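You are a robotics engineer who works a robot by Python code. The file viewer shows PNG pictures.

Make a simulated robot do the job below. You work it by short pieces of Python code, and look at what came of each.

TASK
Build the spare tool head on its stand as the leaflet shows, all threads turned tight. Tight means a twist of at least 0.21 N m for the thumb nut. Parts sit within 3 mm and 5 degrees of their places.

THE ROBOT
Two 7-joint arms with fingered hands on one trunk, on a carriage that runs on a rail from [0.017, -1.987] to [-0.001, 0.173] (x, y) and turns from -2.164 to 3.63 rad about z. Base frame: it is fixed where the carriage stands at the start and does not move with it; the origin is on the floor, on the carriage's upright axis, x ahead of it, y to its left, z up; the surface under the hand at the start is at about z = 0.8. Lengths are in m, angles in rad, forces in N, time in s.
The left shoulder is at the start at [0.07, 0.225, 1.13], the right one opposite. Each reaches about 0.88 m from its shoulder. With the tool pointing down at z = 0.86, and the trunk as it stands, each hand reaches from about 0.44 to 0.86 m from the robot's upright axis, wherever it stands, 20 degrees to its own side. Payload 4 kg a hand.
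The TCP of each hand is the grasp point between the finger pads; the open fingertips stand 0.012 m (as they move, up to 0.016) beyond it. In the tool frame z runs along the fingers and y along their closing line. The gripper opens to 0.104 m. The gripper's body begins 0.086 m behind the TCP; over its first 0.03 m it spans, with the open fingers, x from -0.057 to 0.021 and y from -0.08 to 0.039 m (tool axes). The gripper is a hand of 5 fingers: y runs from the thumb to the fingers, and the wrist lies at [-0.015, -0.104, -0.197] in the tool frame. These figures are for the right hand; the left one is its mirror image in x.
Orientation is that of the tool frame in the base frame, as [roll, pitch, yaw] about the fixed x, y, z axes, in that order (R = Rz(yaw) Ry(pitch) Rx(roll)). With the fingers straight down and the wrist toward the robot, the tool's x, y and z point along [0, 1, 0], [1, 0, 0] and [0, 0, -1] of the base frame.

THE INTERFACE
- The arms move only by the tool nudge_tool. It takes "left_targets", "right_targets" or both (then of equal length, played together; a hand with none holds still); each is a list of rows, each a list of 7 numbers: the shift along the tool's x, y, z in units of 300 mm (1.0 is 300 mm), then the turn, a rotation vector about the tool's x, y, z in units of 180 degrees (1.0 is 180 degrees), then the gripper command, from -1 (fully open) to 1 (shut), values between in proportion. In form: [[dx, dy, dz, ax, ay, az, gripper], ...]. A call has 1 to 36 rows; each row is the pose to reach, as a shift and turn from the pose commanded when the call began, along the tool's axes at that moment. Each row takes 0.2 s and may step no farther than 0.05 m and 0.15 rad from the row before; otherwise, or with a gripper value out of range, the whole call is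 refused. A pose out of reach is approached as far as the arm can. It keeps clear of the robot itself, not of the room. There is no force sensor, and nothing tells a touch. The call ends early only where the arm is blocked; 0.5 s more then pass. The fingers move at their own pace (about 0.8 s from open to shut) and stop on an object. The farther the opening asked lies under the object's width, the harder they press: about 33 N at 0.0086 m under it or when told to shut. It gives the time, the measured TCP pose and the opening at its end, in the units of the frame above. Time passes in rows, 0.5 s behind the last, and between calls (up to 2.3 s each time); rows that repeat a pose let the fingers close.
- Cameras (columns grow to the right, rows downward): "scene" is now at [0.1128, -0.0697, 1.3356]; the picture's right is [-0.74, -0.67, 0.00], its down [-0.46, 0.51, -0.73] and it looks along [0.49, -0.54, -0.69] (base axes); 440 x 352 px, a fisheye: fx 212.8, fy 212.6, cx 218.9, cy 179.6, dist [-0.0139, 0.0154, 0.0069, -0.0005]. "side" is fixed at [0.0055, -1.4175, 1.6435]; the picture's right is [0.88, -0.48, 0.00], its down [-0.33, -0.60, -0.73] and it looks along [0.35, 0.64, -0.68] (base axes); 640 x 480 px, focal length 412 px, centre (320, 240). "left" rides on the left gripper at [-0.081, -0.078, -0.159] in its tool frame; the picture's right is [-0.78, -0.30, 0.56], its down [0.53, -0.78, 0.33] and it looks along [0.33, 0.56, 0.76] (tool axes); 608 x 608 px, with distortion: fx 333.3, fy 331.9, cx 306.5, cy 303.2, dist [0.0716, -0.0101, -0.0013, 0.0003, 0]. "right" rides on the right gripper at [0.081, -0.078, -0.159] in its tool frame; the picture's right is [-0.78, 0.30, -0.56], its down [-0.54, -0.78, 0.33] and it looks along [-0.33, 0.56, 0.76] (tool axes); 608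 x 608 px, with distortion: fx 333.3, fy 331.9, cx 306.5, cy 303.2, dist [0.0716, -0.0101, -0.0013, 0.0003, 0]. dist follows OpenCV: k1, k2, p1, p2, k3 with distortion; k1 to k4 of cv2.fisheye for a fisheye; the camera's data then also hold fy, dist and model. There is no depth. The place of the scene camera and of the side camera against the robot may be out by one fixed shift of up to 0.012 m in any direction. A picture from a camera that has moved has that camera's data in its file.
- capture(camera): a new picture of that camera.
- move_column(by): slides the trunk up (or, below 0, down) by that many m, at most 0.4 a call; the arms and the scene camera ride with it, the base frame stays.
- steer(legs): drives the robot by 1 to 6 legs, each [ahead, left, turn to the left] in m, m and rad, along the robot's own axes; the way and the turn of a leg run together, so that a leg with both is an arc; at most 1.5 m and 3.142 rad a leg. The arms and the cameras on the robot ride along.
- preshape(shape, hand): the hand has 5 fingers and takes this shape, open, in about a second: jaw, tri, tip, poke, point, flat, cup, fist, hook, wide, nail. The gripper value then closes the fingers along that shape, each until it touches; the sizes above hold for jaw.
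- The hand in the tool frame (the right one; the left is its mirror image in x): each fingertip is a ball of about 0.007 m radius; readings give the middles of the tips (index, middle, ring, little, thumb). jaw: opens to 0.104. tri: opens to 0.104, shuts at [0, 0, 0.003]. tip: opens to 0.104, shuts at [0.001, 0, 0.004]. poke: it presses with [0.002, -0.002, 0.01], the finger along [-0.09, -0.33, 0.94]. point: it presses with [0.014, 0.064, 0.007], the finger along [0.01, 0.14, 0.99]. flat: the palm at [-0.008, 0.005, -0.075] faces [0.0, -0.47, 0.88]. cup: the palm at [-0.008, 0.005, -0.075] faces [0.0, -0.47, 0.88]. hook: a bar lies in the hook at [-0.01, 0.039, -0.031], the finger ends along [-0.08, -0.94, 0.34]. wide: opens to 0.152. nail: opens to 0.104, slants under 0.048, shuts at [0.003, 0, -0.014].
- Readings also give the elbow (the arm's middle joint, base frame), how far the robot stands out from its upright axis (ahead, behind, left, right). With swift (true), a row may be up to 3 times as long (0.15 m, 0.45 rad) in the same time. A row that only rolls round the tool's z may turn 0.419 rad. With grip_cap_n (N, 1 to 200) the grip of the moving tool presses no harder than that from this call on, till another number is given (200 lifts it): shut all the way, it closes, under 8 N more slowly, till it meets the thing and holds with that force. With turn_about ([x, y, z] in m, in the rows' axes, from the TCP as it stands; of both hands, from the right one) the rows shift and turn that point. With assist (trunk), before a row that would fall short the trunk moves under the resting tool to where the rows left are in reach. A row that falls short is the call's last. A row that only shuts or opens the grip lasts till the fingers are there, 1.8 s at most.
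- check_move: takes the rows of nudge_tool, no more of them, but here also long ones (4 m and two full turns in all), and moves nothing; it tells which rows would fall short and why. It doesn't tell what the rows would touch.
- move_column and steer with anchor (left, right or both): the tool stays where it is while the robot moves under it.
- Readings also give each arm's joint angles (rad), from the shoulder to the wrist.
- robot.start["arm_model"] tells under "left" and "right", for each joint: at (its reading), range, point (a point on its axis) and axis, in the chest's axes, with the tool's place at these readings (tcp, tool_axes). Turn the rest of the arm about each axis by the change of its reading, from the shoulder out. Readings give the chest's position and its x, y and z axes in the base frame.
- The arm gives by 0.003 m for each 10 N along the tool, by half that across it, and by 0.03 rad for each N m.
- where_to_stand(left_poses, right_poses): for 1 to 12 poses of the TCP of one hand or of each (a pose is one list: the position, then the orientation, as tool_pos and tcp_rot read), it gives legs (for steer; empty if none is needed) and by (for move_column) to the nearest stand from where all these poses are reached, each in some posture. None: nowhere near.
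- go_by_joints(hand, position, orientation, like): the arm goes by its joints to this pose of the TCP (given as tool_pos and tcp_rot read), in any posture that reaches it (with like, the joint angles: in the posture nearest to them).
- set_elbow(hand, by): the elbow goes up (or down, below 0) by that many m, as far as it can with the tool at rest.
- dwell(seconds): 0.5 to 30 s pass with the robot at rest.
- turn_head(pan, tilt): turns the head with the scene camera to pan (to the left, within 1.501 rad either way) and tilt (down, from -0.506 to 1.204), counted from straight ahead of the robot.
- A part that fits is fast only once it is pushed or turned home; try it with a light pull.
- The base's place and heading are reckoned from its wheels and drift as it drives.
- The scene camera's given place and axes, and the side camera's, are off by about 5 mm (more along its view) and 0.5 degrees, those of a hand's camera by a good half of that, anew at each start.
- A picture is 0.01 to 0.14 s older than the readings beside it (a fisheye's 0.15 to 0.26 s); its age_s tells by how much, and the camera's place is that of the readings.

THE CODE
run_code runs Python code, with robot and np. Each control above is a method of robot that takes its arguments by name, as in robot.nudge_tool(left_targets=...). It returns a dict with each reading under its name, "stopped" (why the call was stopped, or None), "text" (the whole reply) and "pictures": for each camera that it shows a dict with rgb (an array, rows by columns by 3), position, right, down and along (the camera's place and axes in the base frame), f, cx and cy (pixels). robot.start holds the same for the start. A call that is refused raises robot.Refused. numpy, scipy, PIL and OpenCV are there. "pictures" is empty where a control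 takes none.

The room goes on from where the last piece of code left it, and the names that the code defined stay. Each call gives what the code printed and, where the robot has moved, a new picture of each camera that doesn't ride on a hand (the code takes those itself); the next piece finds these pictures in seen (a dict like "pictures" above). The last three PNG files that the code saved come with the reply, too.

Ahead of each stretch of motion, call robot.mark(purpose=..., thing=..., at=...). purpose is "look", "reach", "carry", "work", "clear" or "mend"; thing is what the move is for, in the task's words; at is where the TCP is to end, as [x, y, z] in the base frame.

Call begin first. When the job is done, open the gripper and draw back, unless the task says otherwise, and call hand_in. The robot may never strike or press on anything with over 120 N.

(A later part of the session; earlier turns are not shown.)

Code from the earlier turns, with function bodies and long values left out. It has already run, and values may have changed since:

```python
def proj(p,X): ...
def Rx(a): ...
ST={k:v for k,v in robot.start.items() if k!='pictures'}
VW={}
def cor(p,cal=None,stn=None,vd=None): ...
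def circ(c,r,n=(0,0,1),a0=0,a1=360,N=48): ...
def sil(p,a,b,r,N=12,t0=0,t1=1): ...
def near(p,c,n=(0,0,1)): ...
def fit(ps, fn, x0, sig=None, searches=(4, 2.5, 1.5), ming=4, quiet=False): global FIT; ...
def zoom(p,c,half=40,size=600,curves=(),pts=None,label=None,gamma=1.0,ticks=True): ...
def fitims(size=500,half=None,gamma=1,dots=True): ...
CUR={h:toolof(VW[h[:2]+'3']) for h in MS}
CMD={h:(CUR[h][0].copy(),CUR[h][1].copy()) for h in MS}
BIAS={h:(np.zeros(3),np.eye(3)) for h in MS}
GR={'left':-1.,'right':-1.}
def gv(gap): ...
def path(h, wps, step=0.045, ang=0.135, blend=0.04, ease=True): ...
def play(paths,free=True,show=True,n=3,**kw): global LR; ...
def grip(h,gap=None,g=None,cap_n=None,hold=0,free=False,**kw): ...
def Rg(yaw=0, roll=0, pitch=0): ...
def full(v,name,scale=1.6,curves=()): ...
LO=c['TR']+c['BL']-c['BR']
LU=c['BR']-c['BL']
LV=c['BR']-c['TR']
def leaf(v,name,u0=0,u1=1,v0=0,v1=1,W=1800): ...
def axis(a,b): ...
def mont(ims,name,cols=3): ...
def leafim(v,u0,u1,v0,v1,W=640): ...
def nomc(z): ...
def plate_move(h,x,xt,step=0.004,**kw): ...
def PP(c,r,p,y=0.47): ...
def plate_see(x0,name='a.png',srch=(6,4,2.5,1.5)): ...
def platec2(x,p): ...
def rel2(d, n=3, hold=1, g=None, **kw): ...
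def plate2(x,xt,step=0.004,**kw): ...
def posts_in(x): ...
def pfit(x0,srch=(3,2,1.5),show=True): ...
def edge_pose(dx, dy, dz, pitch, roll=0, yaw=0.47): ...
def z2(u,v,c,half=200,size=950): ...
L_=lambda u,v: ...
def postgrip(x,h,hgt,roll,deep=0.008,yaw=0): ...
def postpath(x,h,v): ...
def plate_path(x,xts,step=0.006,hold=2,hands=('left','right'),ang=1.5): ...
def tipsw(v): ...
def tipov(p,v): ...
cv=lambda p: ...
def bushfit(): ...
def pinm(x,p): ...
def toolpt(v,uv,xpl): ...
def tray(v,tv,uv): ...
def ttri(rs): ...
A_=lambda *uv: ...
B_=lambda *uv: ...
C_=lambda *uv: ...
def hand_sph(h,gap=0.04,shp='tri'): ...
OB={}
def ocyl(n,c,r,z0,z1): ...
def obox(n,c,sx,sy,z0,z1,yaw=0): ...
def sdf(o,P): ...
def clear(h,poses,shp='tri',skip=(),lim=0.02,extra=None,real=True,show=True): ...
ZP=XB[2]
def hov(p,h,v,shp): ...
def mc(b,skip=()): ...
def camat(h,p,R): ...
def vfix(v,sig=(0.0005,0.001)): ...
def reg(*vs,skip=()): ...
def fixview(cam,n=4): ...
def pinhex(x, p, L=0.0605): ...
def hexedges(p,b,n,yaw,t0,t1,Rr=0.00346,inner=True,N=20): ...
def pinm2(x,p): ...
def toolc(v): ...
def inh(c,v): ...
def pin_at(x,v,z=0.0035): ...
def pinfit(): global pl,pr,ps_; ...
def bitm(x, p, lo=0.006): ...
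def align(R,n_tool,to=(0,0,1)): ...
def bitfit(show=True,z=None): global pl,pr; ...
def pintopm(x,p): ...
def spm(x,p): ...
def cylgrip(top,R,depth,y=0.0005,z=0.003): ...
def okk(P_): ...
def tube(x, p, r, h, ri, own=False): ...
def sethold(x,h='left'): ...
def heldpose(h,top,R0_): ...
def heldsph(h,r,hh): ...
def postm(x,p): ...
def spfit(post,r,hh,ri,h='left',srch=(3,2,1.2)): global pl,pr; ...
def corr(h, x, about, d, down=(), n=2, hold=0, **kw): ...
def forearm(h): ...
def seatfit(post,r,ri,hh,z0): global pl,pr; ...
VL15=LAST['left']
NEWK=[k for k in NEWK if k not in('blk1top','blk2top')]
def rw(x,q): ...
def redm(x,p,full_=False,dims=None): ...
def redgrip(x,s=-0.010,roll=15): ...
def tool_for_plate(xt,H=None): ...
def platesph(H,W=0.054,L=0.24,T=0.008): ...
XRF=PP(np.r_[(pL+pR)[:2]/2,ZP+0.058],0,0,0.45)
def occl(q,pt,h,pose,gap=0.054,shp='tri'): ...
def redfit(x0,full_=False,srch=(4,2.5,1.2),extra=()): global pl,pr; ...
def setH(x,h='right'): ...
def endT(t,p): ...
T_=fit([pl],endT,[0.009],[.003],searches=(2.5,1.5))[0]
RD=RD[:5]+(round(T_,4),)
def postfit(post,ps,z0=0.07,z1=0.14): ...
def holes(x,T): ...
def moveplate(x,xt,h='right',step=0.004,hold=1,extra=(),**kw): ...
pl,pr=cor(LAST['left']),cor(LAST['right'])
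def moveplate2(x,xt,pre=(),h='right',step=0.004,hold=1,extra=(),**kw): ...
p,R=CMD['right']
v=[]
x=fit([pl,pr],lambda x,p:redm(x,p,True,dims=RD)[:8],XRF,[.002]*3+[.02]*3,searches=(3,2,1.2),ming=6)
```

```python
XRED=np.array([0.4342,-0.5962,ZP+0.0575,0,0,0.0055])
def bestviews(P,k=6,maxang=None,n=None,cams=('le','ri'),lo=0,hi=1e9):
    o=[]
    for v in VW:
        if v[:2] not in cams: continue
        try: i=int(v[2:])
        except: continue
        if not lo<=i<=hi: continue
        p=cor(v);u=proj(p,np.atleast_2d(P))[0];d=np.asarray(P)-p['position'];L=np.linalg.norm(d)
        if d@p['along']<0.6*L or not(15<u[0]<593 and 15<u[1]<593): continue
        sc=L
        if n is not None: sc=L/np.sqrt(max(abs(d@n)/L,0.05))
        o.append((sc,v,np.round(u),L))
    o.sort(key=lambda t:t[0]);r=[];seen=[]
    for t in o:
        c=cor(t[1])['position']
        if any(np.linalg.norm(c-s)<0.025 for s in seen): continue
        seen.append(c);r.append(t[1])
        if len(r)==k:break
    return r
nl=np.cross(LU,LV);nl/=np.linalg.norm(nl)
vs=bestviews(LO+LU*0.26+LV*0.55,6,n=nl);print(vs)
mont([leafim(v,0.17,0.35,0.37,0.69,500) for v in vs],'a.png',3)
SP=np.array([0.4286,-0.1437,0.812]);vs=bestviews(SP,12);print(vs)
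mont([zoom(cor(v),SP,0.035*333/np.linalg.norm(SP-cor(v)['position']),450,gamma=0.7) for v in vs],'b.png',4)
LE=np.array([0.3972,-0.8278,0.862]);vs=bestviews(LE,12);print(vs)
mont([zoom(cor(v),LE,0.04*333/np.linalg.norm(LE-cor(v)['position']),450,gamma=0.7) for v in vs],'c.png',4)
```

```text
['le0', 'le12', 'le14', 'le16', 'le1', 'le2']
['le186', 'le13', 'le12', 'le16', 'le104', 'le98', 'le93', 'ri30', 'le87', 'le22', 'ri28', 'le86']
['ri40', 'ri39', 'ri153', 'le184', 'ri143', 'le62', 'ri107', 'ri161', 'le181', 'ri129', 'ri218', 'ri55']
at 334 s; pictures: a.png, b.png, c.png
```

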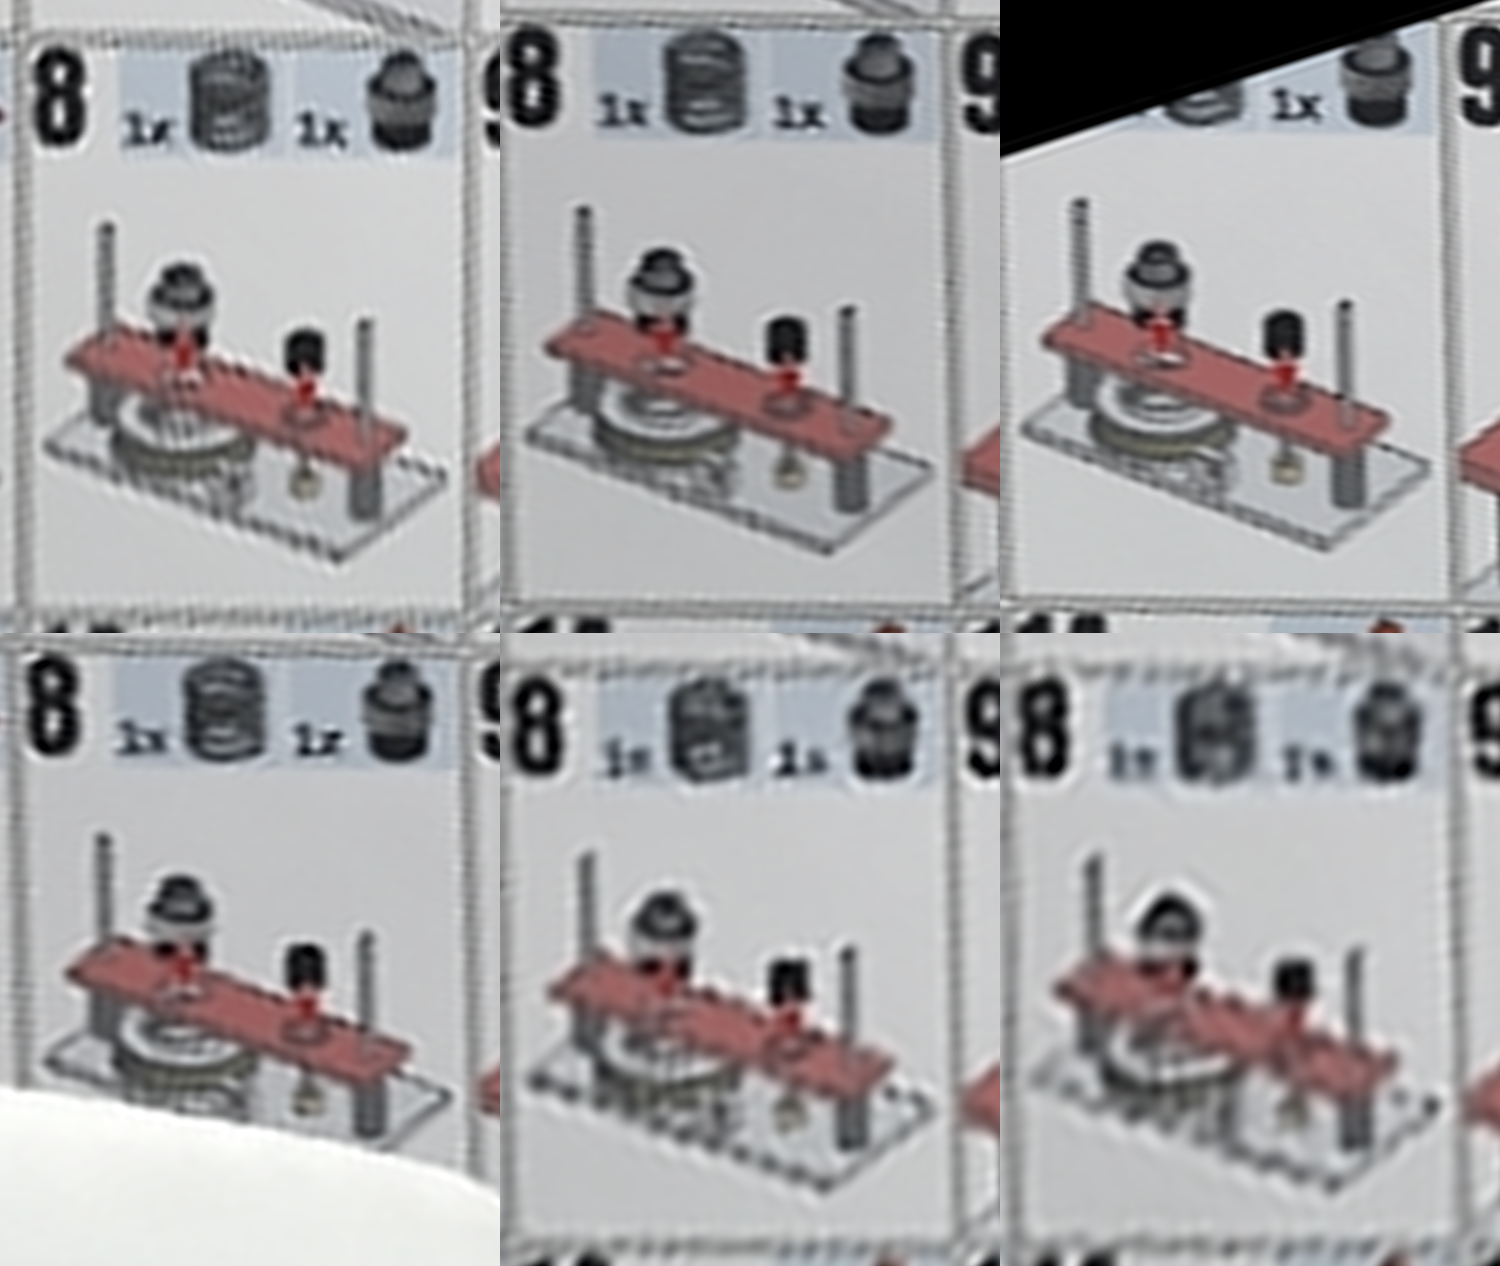

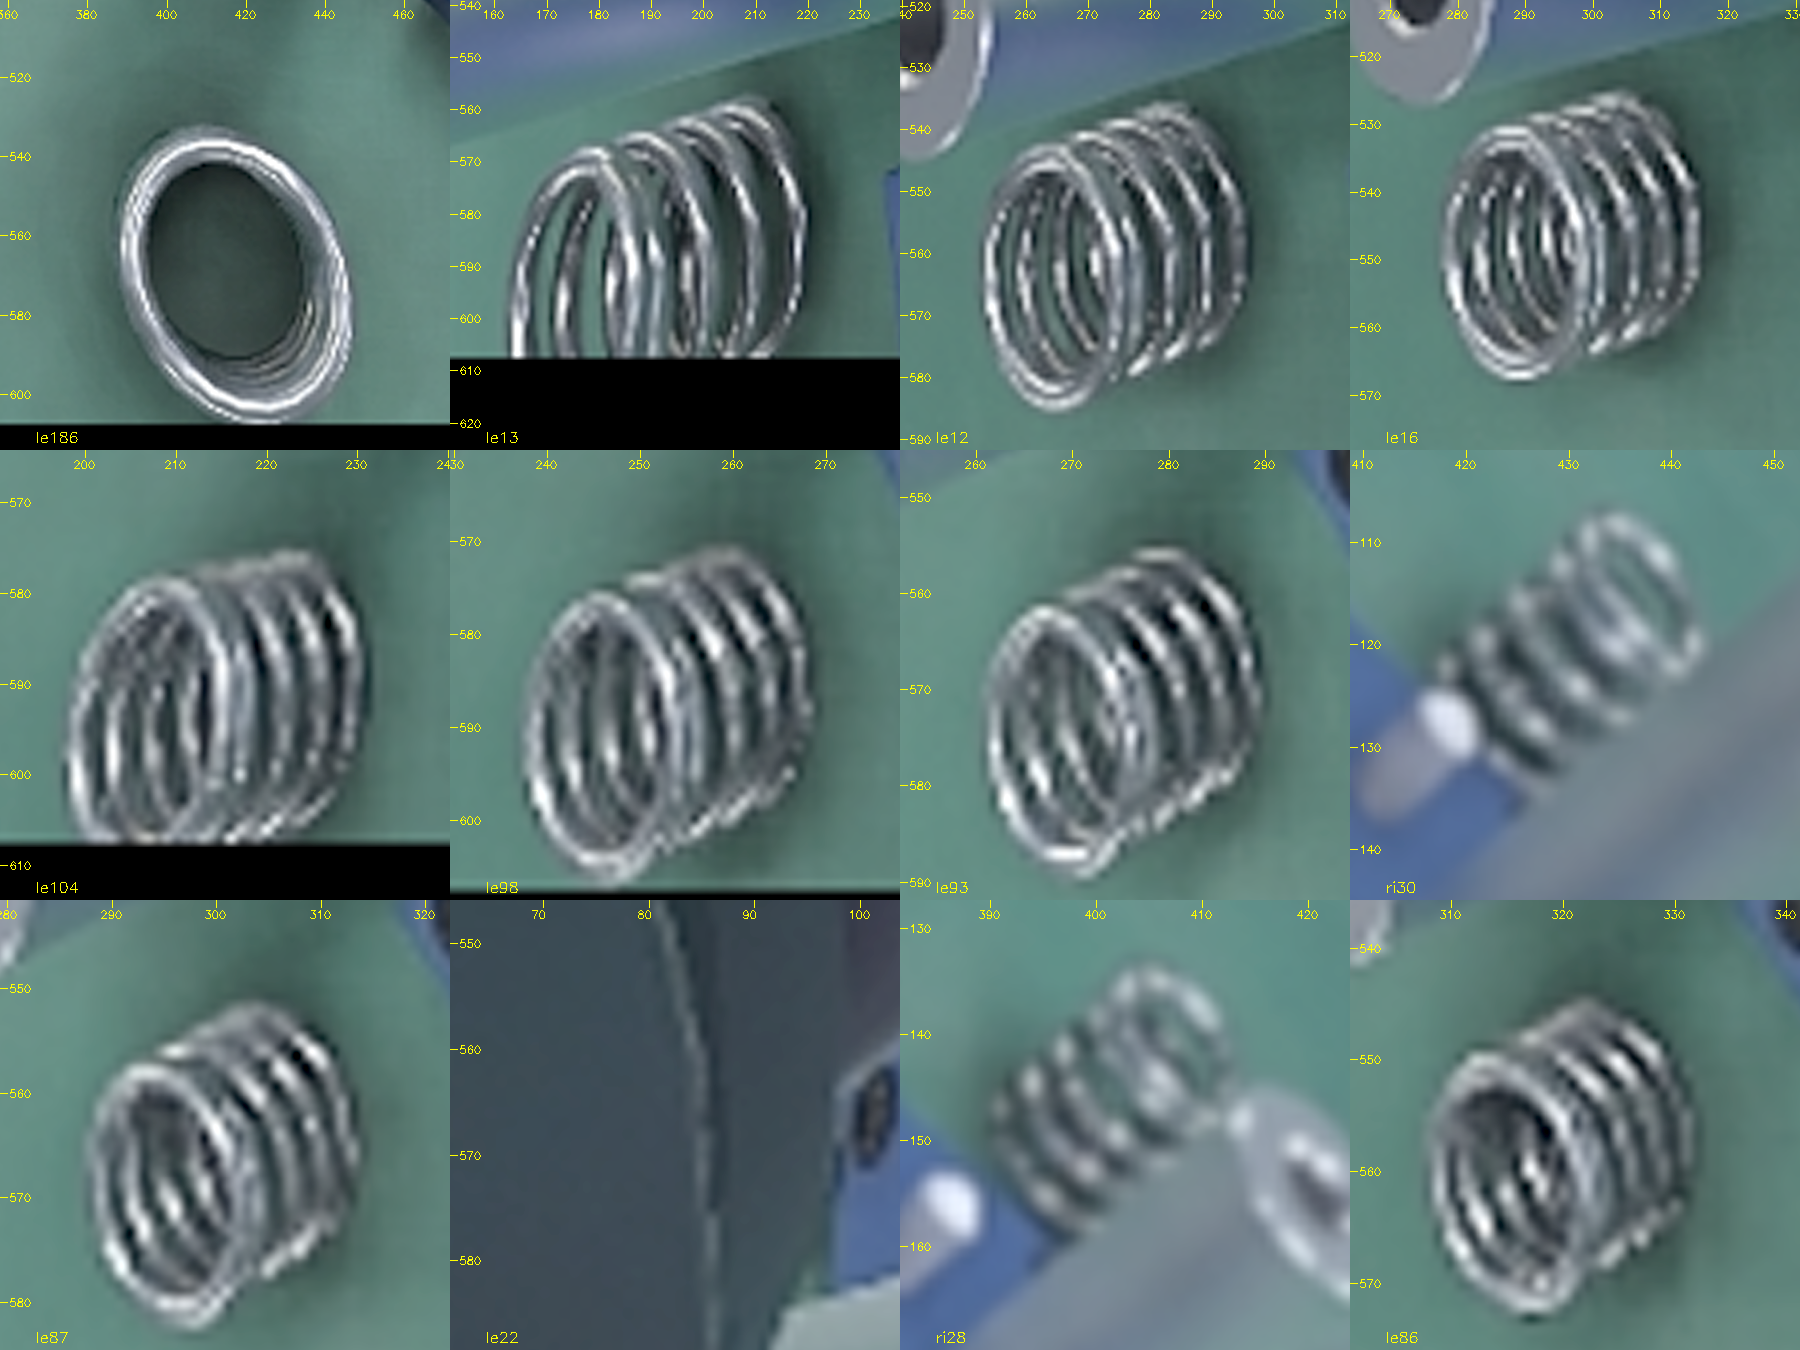

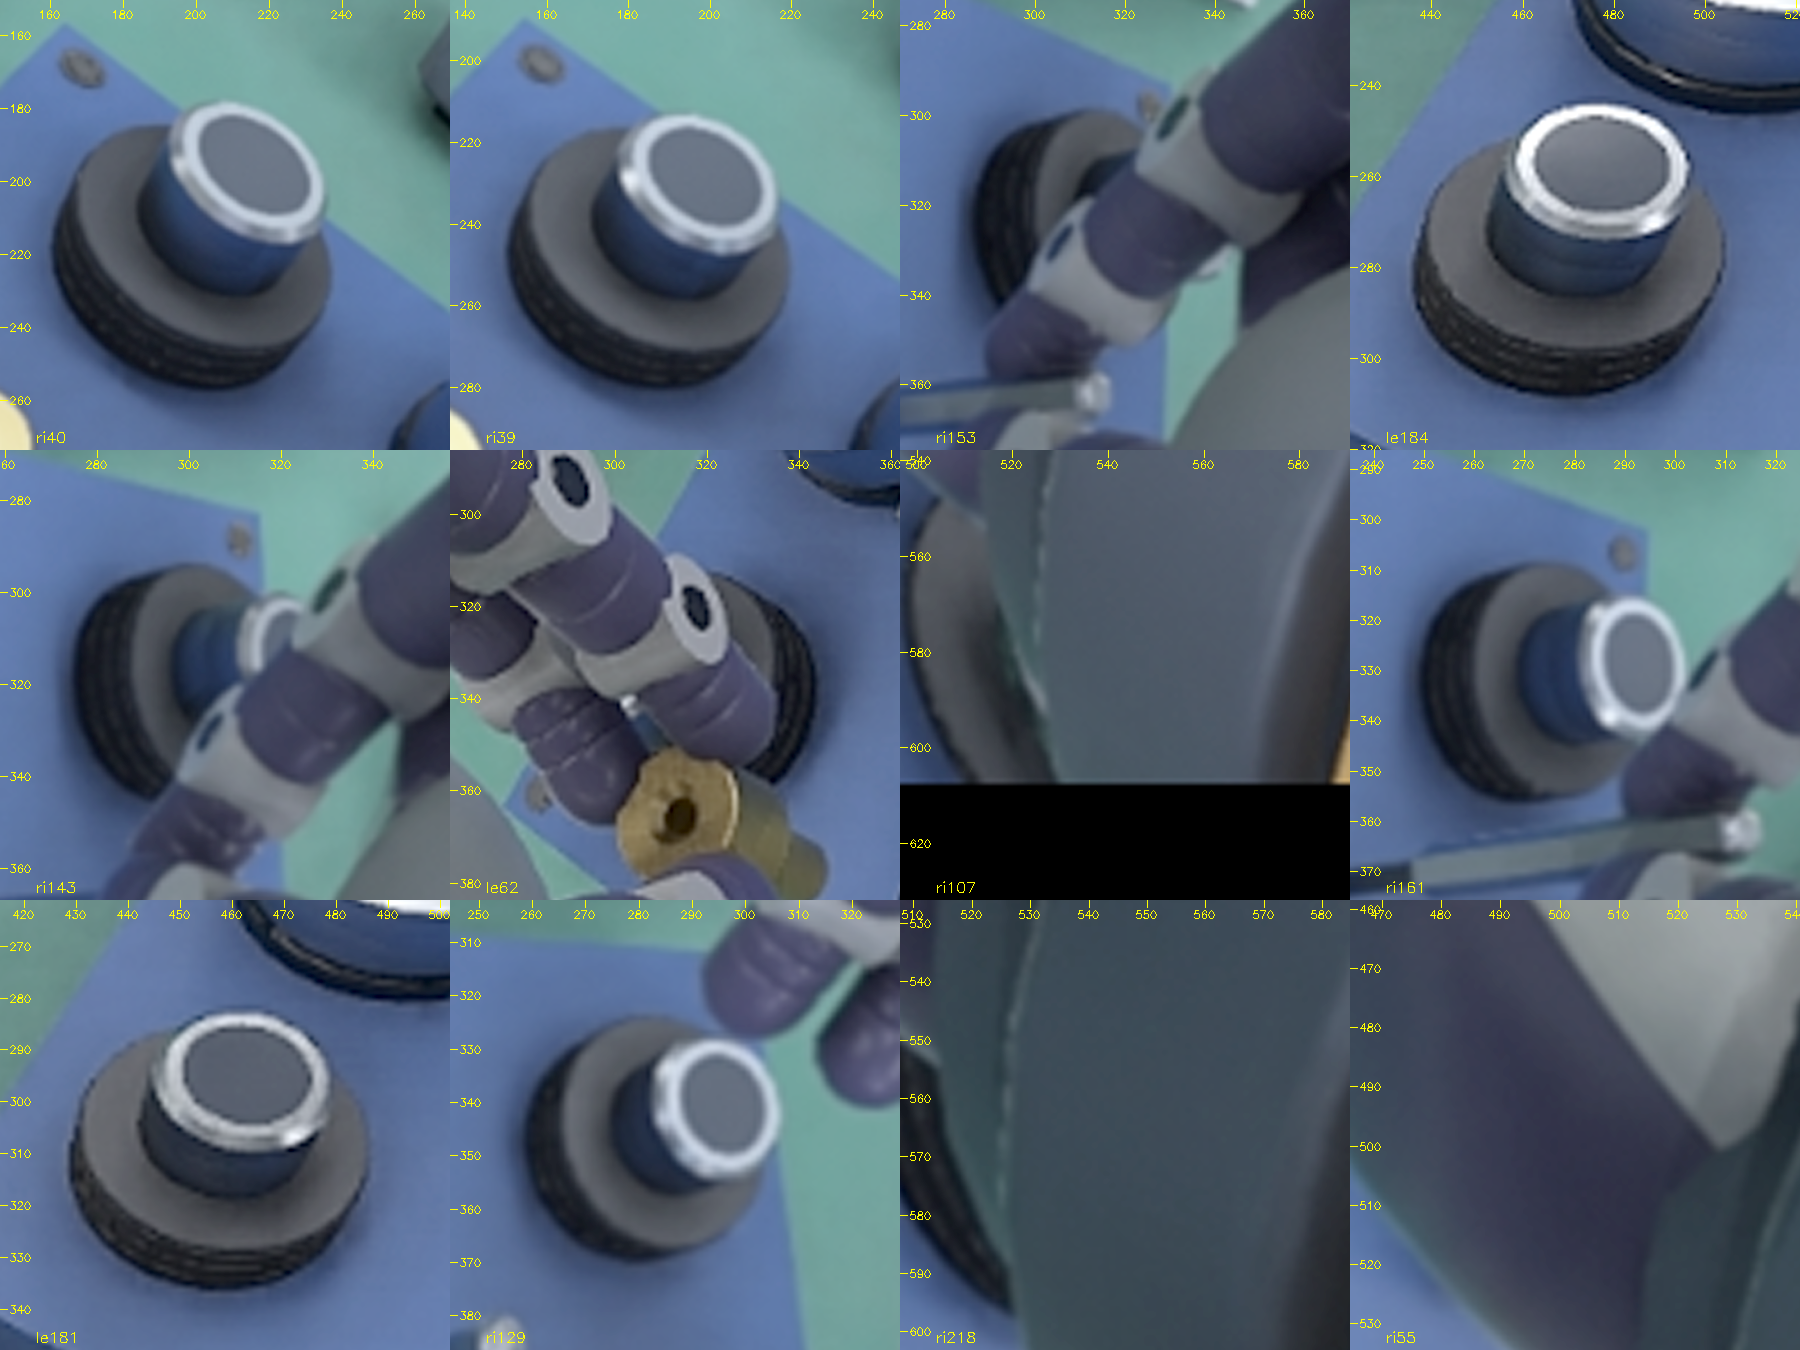

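```python
def lensm(x,p,dims=None,low=False):
    # x: top centre, tilt; dims: r inner disc, r stub, h stub, r body, h body
    ri,rs,hs,rb,hb=dims if dims is not None else x[5:10]
    c=x[:3];n=axis(x[3],x[4]);a=near(p,c,n)
    o=[circ(c,ri,n,N=24)]+sil(p,c-n*0.002,c-n*hs,rs,8,0.1,0.9)+[circ(c-n*hs,rs,n,a0=a-80,a1=a+80,N=16),circ(c-n*hs,rb,n,a0=a-125,a1=a+125,N=36),circ(c-n*(hs+hb),rb,n,a0=a-75,a1=a+75,N=20)]
    return o
ps=[cor(v) for v in ['ri40','ri39','le184','le181','ri161','ri129']]
xl=fit(ps,lensm,[0.3972,-0.8278,0.8766,0,0,0.009,0.012,0.018,0.0205,0.014],[.002,.002,.002,0,0,.002,.002,.003,.002,.003],searches=(5,3,1.5))
mont(fitims(600,gamma=0.7),'a.png',3)
def sprm(x,p,dims=None):
    r,h=dims if dims is not None else x[5:7]
    c=x[:3];n=axis(x[3],x[4]);a=near(p,c,n)
    return [circ(c-n*0.001,r,n,a0=a+95,a1=a+265,N=24),circ(c-n*(h-0.001),r,n,a0=a-80,a1=a+80,N=24)]+sil(p,c,c-n*h,r,12,0.05,0.95)
ps=[cor(v) for v in ['le186','le12','le16','le98','le93','le87','le86','ri30','ri28']]
xs=fit(ps,sprm,[0.4286,-0.1437,0.826,0,0,0.0125,0.026],[.002,.002,.003,0,0,.002,.003],searches=(4,2.5,1.5))
mont(fitims(500,gamma=0.7),'b.png',3)
```

```text
fit [ 0.3972 -0.8278  0.8776  0.      0.      0.0088  0.0124  0.0179  0.0211  0.0153] sd [0.05 0.04 0.13 0.   0.   0.07 0.06 0.17 0.06 0.22] inl 493/672 med 0.28
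fit [ 0.4273 -0.1422  0.8228  0.      0.      0.0112  0.0206] sd [0.05 0.06 0.13 0.   0.   0.04 0.2 ] inl 390/648 med 0.43
at 334 s; pictures: a.png, b.png
```

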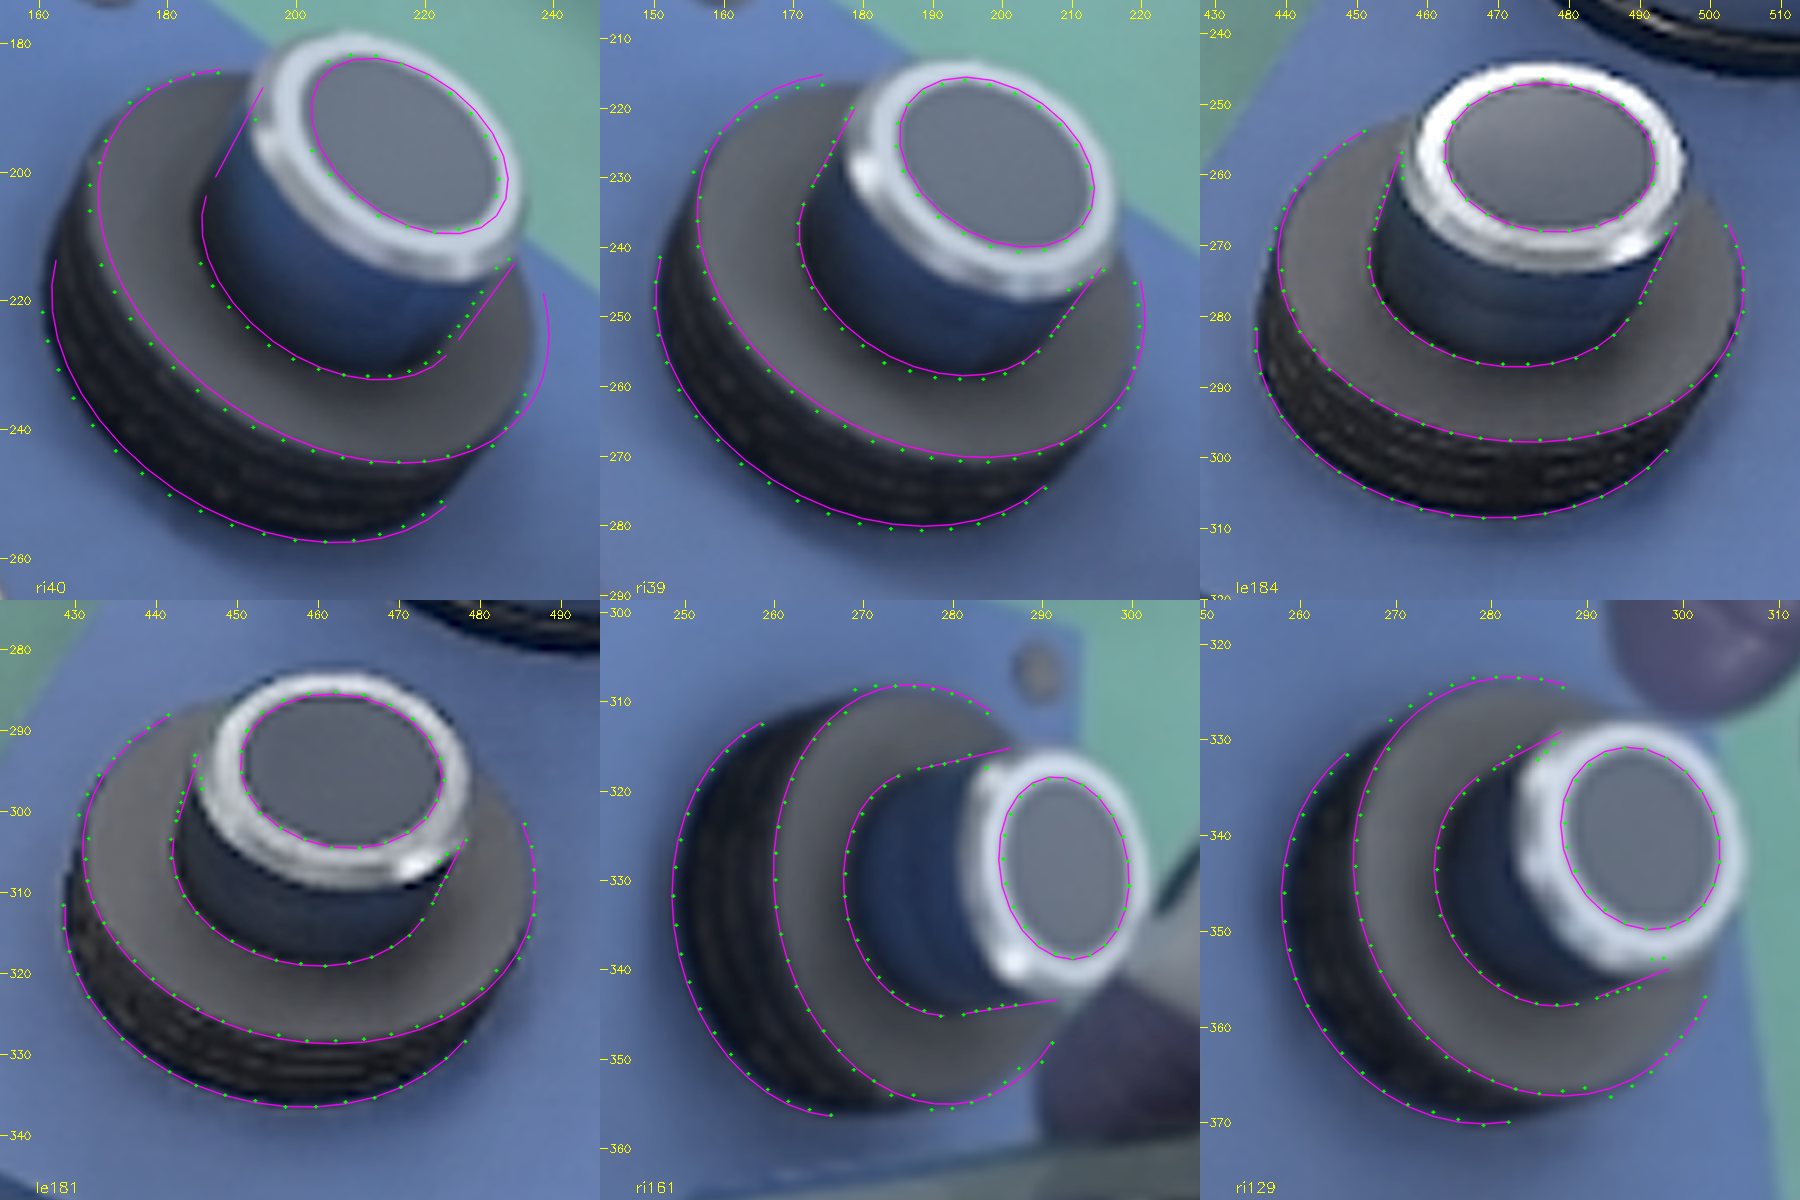

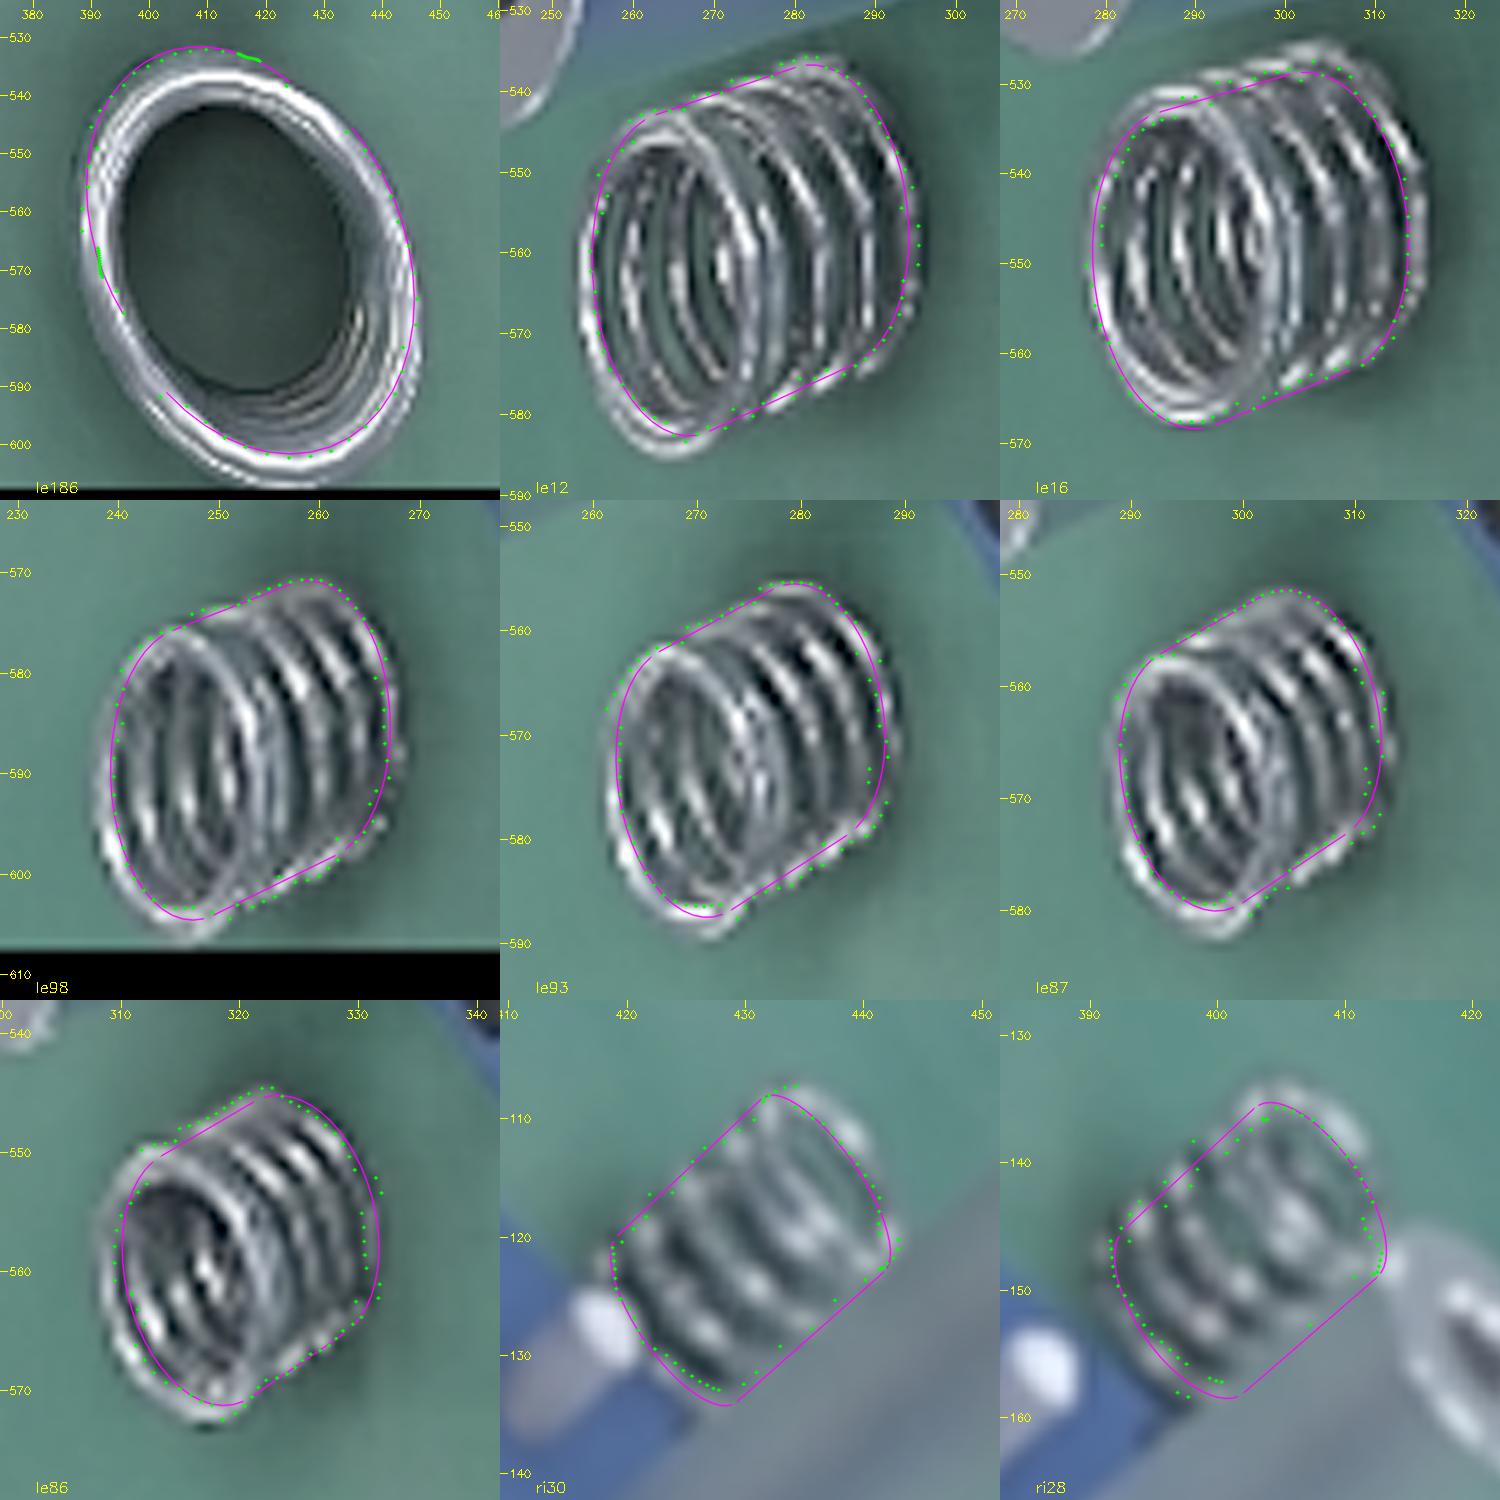

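```python
LD=np.array([0.0088,0.0124,0.0179,0.0211,0.0153]);LT=np.array([0.3972,-0.8278,0.8776]);SPT=np.array([0.4275,-0.1425,0.8235])
ZR=XRED[2];cL=rw(XRED,[0,0.0441,0]);cS=rw(XRED,[0,-0.0562,0]);print(cL,cS)
obox('red',XRED,0.054,0.2404,ZR-0.0074,ZR,0.3);ocyl('seat',cS,0.0146,ZR,ZR+0.003)
ocyl('lens',LT,0.0211,0.844,0.8597);ocyl('stub',LT,0.0124,0.844,0.8776);ocyl('spring',SPT,0.012,0.7995,0.8235)
print({k:OB[k] for k in ['sil1','sil2','peg','cube','box','red']})
for yaw in (30,45,60):
    R=Rg(yaw,0,0);print(yaw,end=' ');clear('right',[(cylgrip(LT,R,0.007,y=0.001)+[0,0,z],R,gv(0.042)) for z in (0,0.02,0.05)],lim=0.025)
for yaw in (0,20,40):
    R=Rg(yaw,0,0);print(yaw,end=' ');clear('right',[(cylgrip(cL+[0,0,0.0332],R,0.007,y=0.001)+[0,0,z],R,gv(0.042)) for z in (0,0.02,0.05)],lim=0.035)
for yaw in (-20,0,15,30):
    R=Rg(yaw,0,0);print(yaw,end=' ');clear('left',[(cylgrip(SPT,R,0.008,y=0.001)+[0,0,z],R,gv(0.042)) for z in (0,0.02,0.05)],lim=0.025)
for yaw in (-20,-35,-50):
    R=Rg(yaw,0,0);print(yaw,end=' ');clear('left',[(cylgrip(cS+[0,0,0.024],R,0.008,y=0.001)+[0,0,z],R,gv(0.042)) for z in (0,0.02,0.05)],lim=0.035)
print(CMD['left'],GR,BIAS)
```

```text
[ 0.434  -0.5521  0.9153] [ 0.4345 -0.6524  0.9153]
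{'sil1': ('c', array([ 0.3847, -0.2908]), 0.011, 0.798, np.float64(0.8897384326919758)), 'sil2': ('c', array([ 0.4492, -0.1872]), 0.011, 0.798, np.float64(0.8759540842733007)), 'peg': ('b', array([ 0.37, -0.3 ]), array([0.075, 0.11 ]), 0.798, 0.815, 0), 'cube': ('c', array([ 0.4707, -0.4265]), 0.025, 0.798, 0.844), 'box': ('b', array([ 0.54, -0.83]), array([0.03  , 0.0175]), 0.798, 0.89, 0), 'red': ('b', array([ 0.4342, -0.5962]), array([0.027 , 0.1202]), np.float64(0.9078806306186165), np.float64(0.9152806306186164), 0.3)}
30 right clear: {'lens': (np.float64(5.3), 'middle', 0), 'stub': (np.float64(9.1), 'middle', 0), 'rack': (np.float64(18.6), 'index', 0)}
45 right clear: {'lens': (np.float64(5.3), 'middle', 0), 'stub': (np.float64(9.1), 'middle', 0), 'adaptor': (np.float64(17.8), 'thumb', 0), 'rack': (np.float64(18.6), 'index', 0)}
60 right clear: {'lens': (np.float64(5.3), 'index', 0), 'stub': (np.float64(9.1), 'index', 0), 'adaptor': (np.float64(11.1), 'thumb', 0), 'rack': (np.float64(18.6), 'index', 0)}
0 right clear: {'red': (np.float64(18.2), 'middle', 0)}
20 right clear: {'red': (np.float64(18.2), 'index', 0), 'postL': (np.float64(34.1), 'index', 0)}
40 right clear: {'red': (np.float64(18.2), 'index', 0), 'postL': (np.float64(24.6), 'index', 0)}
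-20 left clear: {'sil2': (np.float64(4.0), 'index', 0), 'table': (np.float64(8.0), 'index', 0), 'spring': (np.float64(9.5), 'middle', 0), 'peg': (np.float64(22.5), 'index', 0)}
0 left clear: {'table': (np.float64(8.0), 'index', 0), 'spring': (np.float64(9.5), 'index', 0), 'sil2': (np.float64(14.6), 'index', 0)}
15 left clear: {'table': (np.float64(8.0), 'index', 0), 'spring': (np.float64(9.5), 'index', 0), 'sil2': (np.float64(22.7), 'index', 0)}
30 left clear: {'table': (np.float64(8.0), 'index', 0), 'spring': (np.float64(9.5), 'middle', 0), 'peg': (np.float64(22.6), 'thumb', 0)}
-20 left clear: {'red': (np.float64(8.0), 'index', 0), 'seat': (np.float64(11.3), 'index', 0), 'pin': (np.float64(18.3), 'index', 0), 'postR': (np.float64(22.9), 'index', 0), 'blkR': (np.float64(29.3), 'index', 0)}
-35 left clear: {'red': (np.float64(8.0), 'index', 0), 'seat': (np.float64(11.3), 'middle', 0), 'postR': (np.float64(16.3), 'index', 0), 'pin': (np.float64(18.3), 'index', 0), 'blkR': (np.float64(24.0), 'index', 0)}
-50 left clear: {'red': (np.float64(8.0), 'index', 0), 'postR': (np.float64(9.0), 'index', 0), 'seat': (np.float64(11.3), 'middle', 0), 'pin': (np.float64(18.2), 'index', 0), 'blkR': (np.float64(20.1), 'index', 0)}
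(array([ 0.5596, -0.3412,  0.9958]), array([[ 0.9607,  0.1505, -0.2331],
       [ 0.0816, -0.9563, -0.2809],
       [-0.2652,  0.2508, -0.931 ]])) {'left': 0.26923076923076916, 'right': -0.2692307692307694} {'left': (array([0.0006, 0.0029, 0.0046]), array([[ 1.    ,  0.001 , -0.0013],
       [-0.001 ,  1.    , -0.0056],
       [ 0.0013,  0.0056,  1.    ]])), 'right': (array([-0.    ,  0.0001, -0.001 ]), array([[ 1.    ,  0.0015,  0.0046],
       [-0.0015,  1.    ,  0.0013],
       [-0.0046, -0.0013,  1.    ]]))}
at 334 s; pictures: none, as the robot has not moved
```

```python
RL_=Rg(45,0,0);gl=cylgrip(LT,RL_,0.007,y=0.001);RS_=Rg(10,0,0);gs=cylgrip(SPT,RS_,0.008,y=0.001)
p0,R0r=CUR['right'];g0=GR['right']
vr=path('right',[(p0+[0,0.004,0.03],None,g0,0.02),(p0+[0,0.008,0.145],Rg(5,8,0),g0),(np.array([0.415,-0.76,1.065]),Rg(30,3,0),gv(0.042)),(gl+[0,0,0.12],RL_,gv(0.042)),(gl+[0,0,0.028],RL_,gv(0.042))],blend=0.04)
vl=path('left',[(gs+[0.03,-0.03,0.15],Rg(-10,0,0),gv(0.042)),(gs+[0,0,0.09],RS_,gv(0.042)),(gs+[0,0,0.03],RS_,gv(0.042))],blend=0.05)
print(len(vr),len(vl))
clear('right',vr,real=False);clear('left',vl,real=False);okk({'right':vr,'left':vl})
```

```text
13 15
right clear: {'red': (np.float64(4.6), 'middle', 0), 'postR': (np.float64(8.7), 'palm', 0), 'stub': (np.float64(18.7), 'index', 12)}
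left clear: {'spring': (np.float64(19.6), 'middle', 14)}
every row is in reach
at 334 s; pictures: scene, side
```

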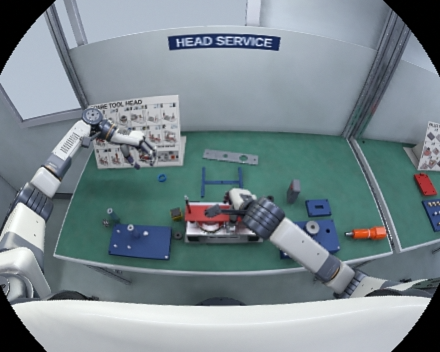

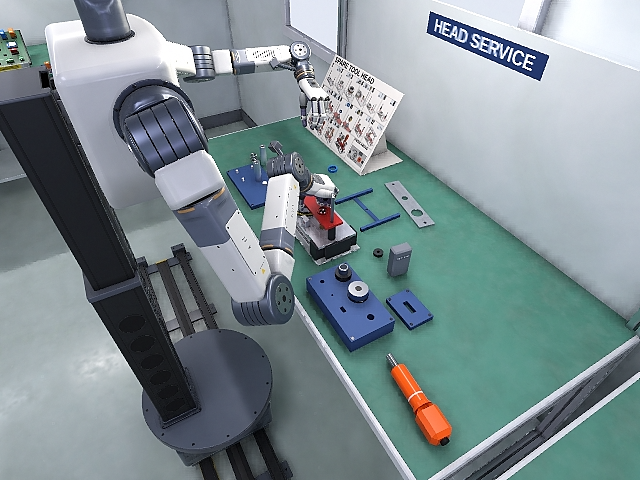

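```python
def gstep(v,g,i0=0,g0=None): return [(p,R,(g if i>=i0 else (q if g0 is None else g0))) for i,(p,R,q) in enumerate(v)]
vl=gstep(vl,gv(0.042));vr=gstep(vr,gv(0.042),6,g0)
robot.mark(purpose="reach",thing="lens (right hand) and spring (left hand)",at=[float(a) for a in gl])
play({'right':vr,'left':vl})
NEWK=[k for k in NEWK if k!='redhole']
pl,pr=reg()
xl2=fit([pr],lambda x,p:lensm(x,p,LD),[*LT,0,0],[.002,.002,0,0,0],searches=(4,2,1.2));ims=fitims(600,gamma=0.7,half=70)
xs2=fit([pl],lambda x,p:sprm(x,p,(0.012,0.024)),[*SPT,0,0],[.002,.002,0,0,0],searches=(2.5,1.5));ims+=fitims(600,gamma=0.7,half=70)
mont(ims,'a.png',2);full(pl,'b.png',1.5);full(pr,'c.png',1.5)
print(ST['left_fingertips'],ST['right_fingertips'])
```

```text
right ri222 t 338.0 p [ 0.3935 -0.8307  0.9016] rot [-0.11 -0.14 44.97] meas-cmd [-3.  -2.2 -1.1] [-0.06  0.09 -0.12] gap 0.0402 chest z 1.3151
left le223 t 338.0 p [ 0.4275 -0.1457  0.8479] rot [-0.29 -0.03 10.15] meas-cmd [ 1.5 -0.1  4. ] [ 0.04 -0.15  0.1 ] gap 0.0406 chest z 1.3151
le223 0 lm, med 0.00 [0. 0. 0. 0. 0. 0.]
ri222 11 lm, med 0.20 [ 0.2 -0.4 -0.1 -0.3 -0.   0.1]
fit [ 0.3973 -0.8277  0.8776  0.      0.    ] sd [0.09 0.08 0.   0.   0.  ] inl 90/112 med 0.14
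fit [ 0.4278 -0.1418  0.8235  0.      0.    ] sd [0.13 0.14 0.   0.   0.  ] inl 52/72 med 0.44
[[-0.0083, 0.0282, 0.0042], [0.0086, 0.0282, 0.0036], [0.0247, -0.0063, -0.0565], [0.0356, -0.0079, -0.0623], [-0.0007, -0.0294, 0.0027]] [[0.0079, 0.0282, 0.0041], [-0.0089, 0.0279, 0.0045], [-0.0249, -0.0076, -0.0556], [-0.0358, -0.0076, -0.062], [-0.0006, -0.0296, 0.0026]]
at 338 s; pictures: scene, side, a.png, b.png, c.png
```

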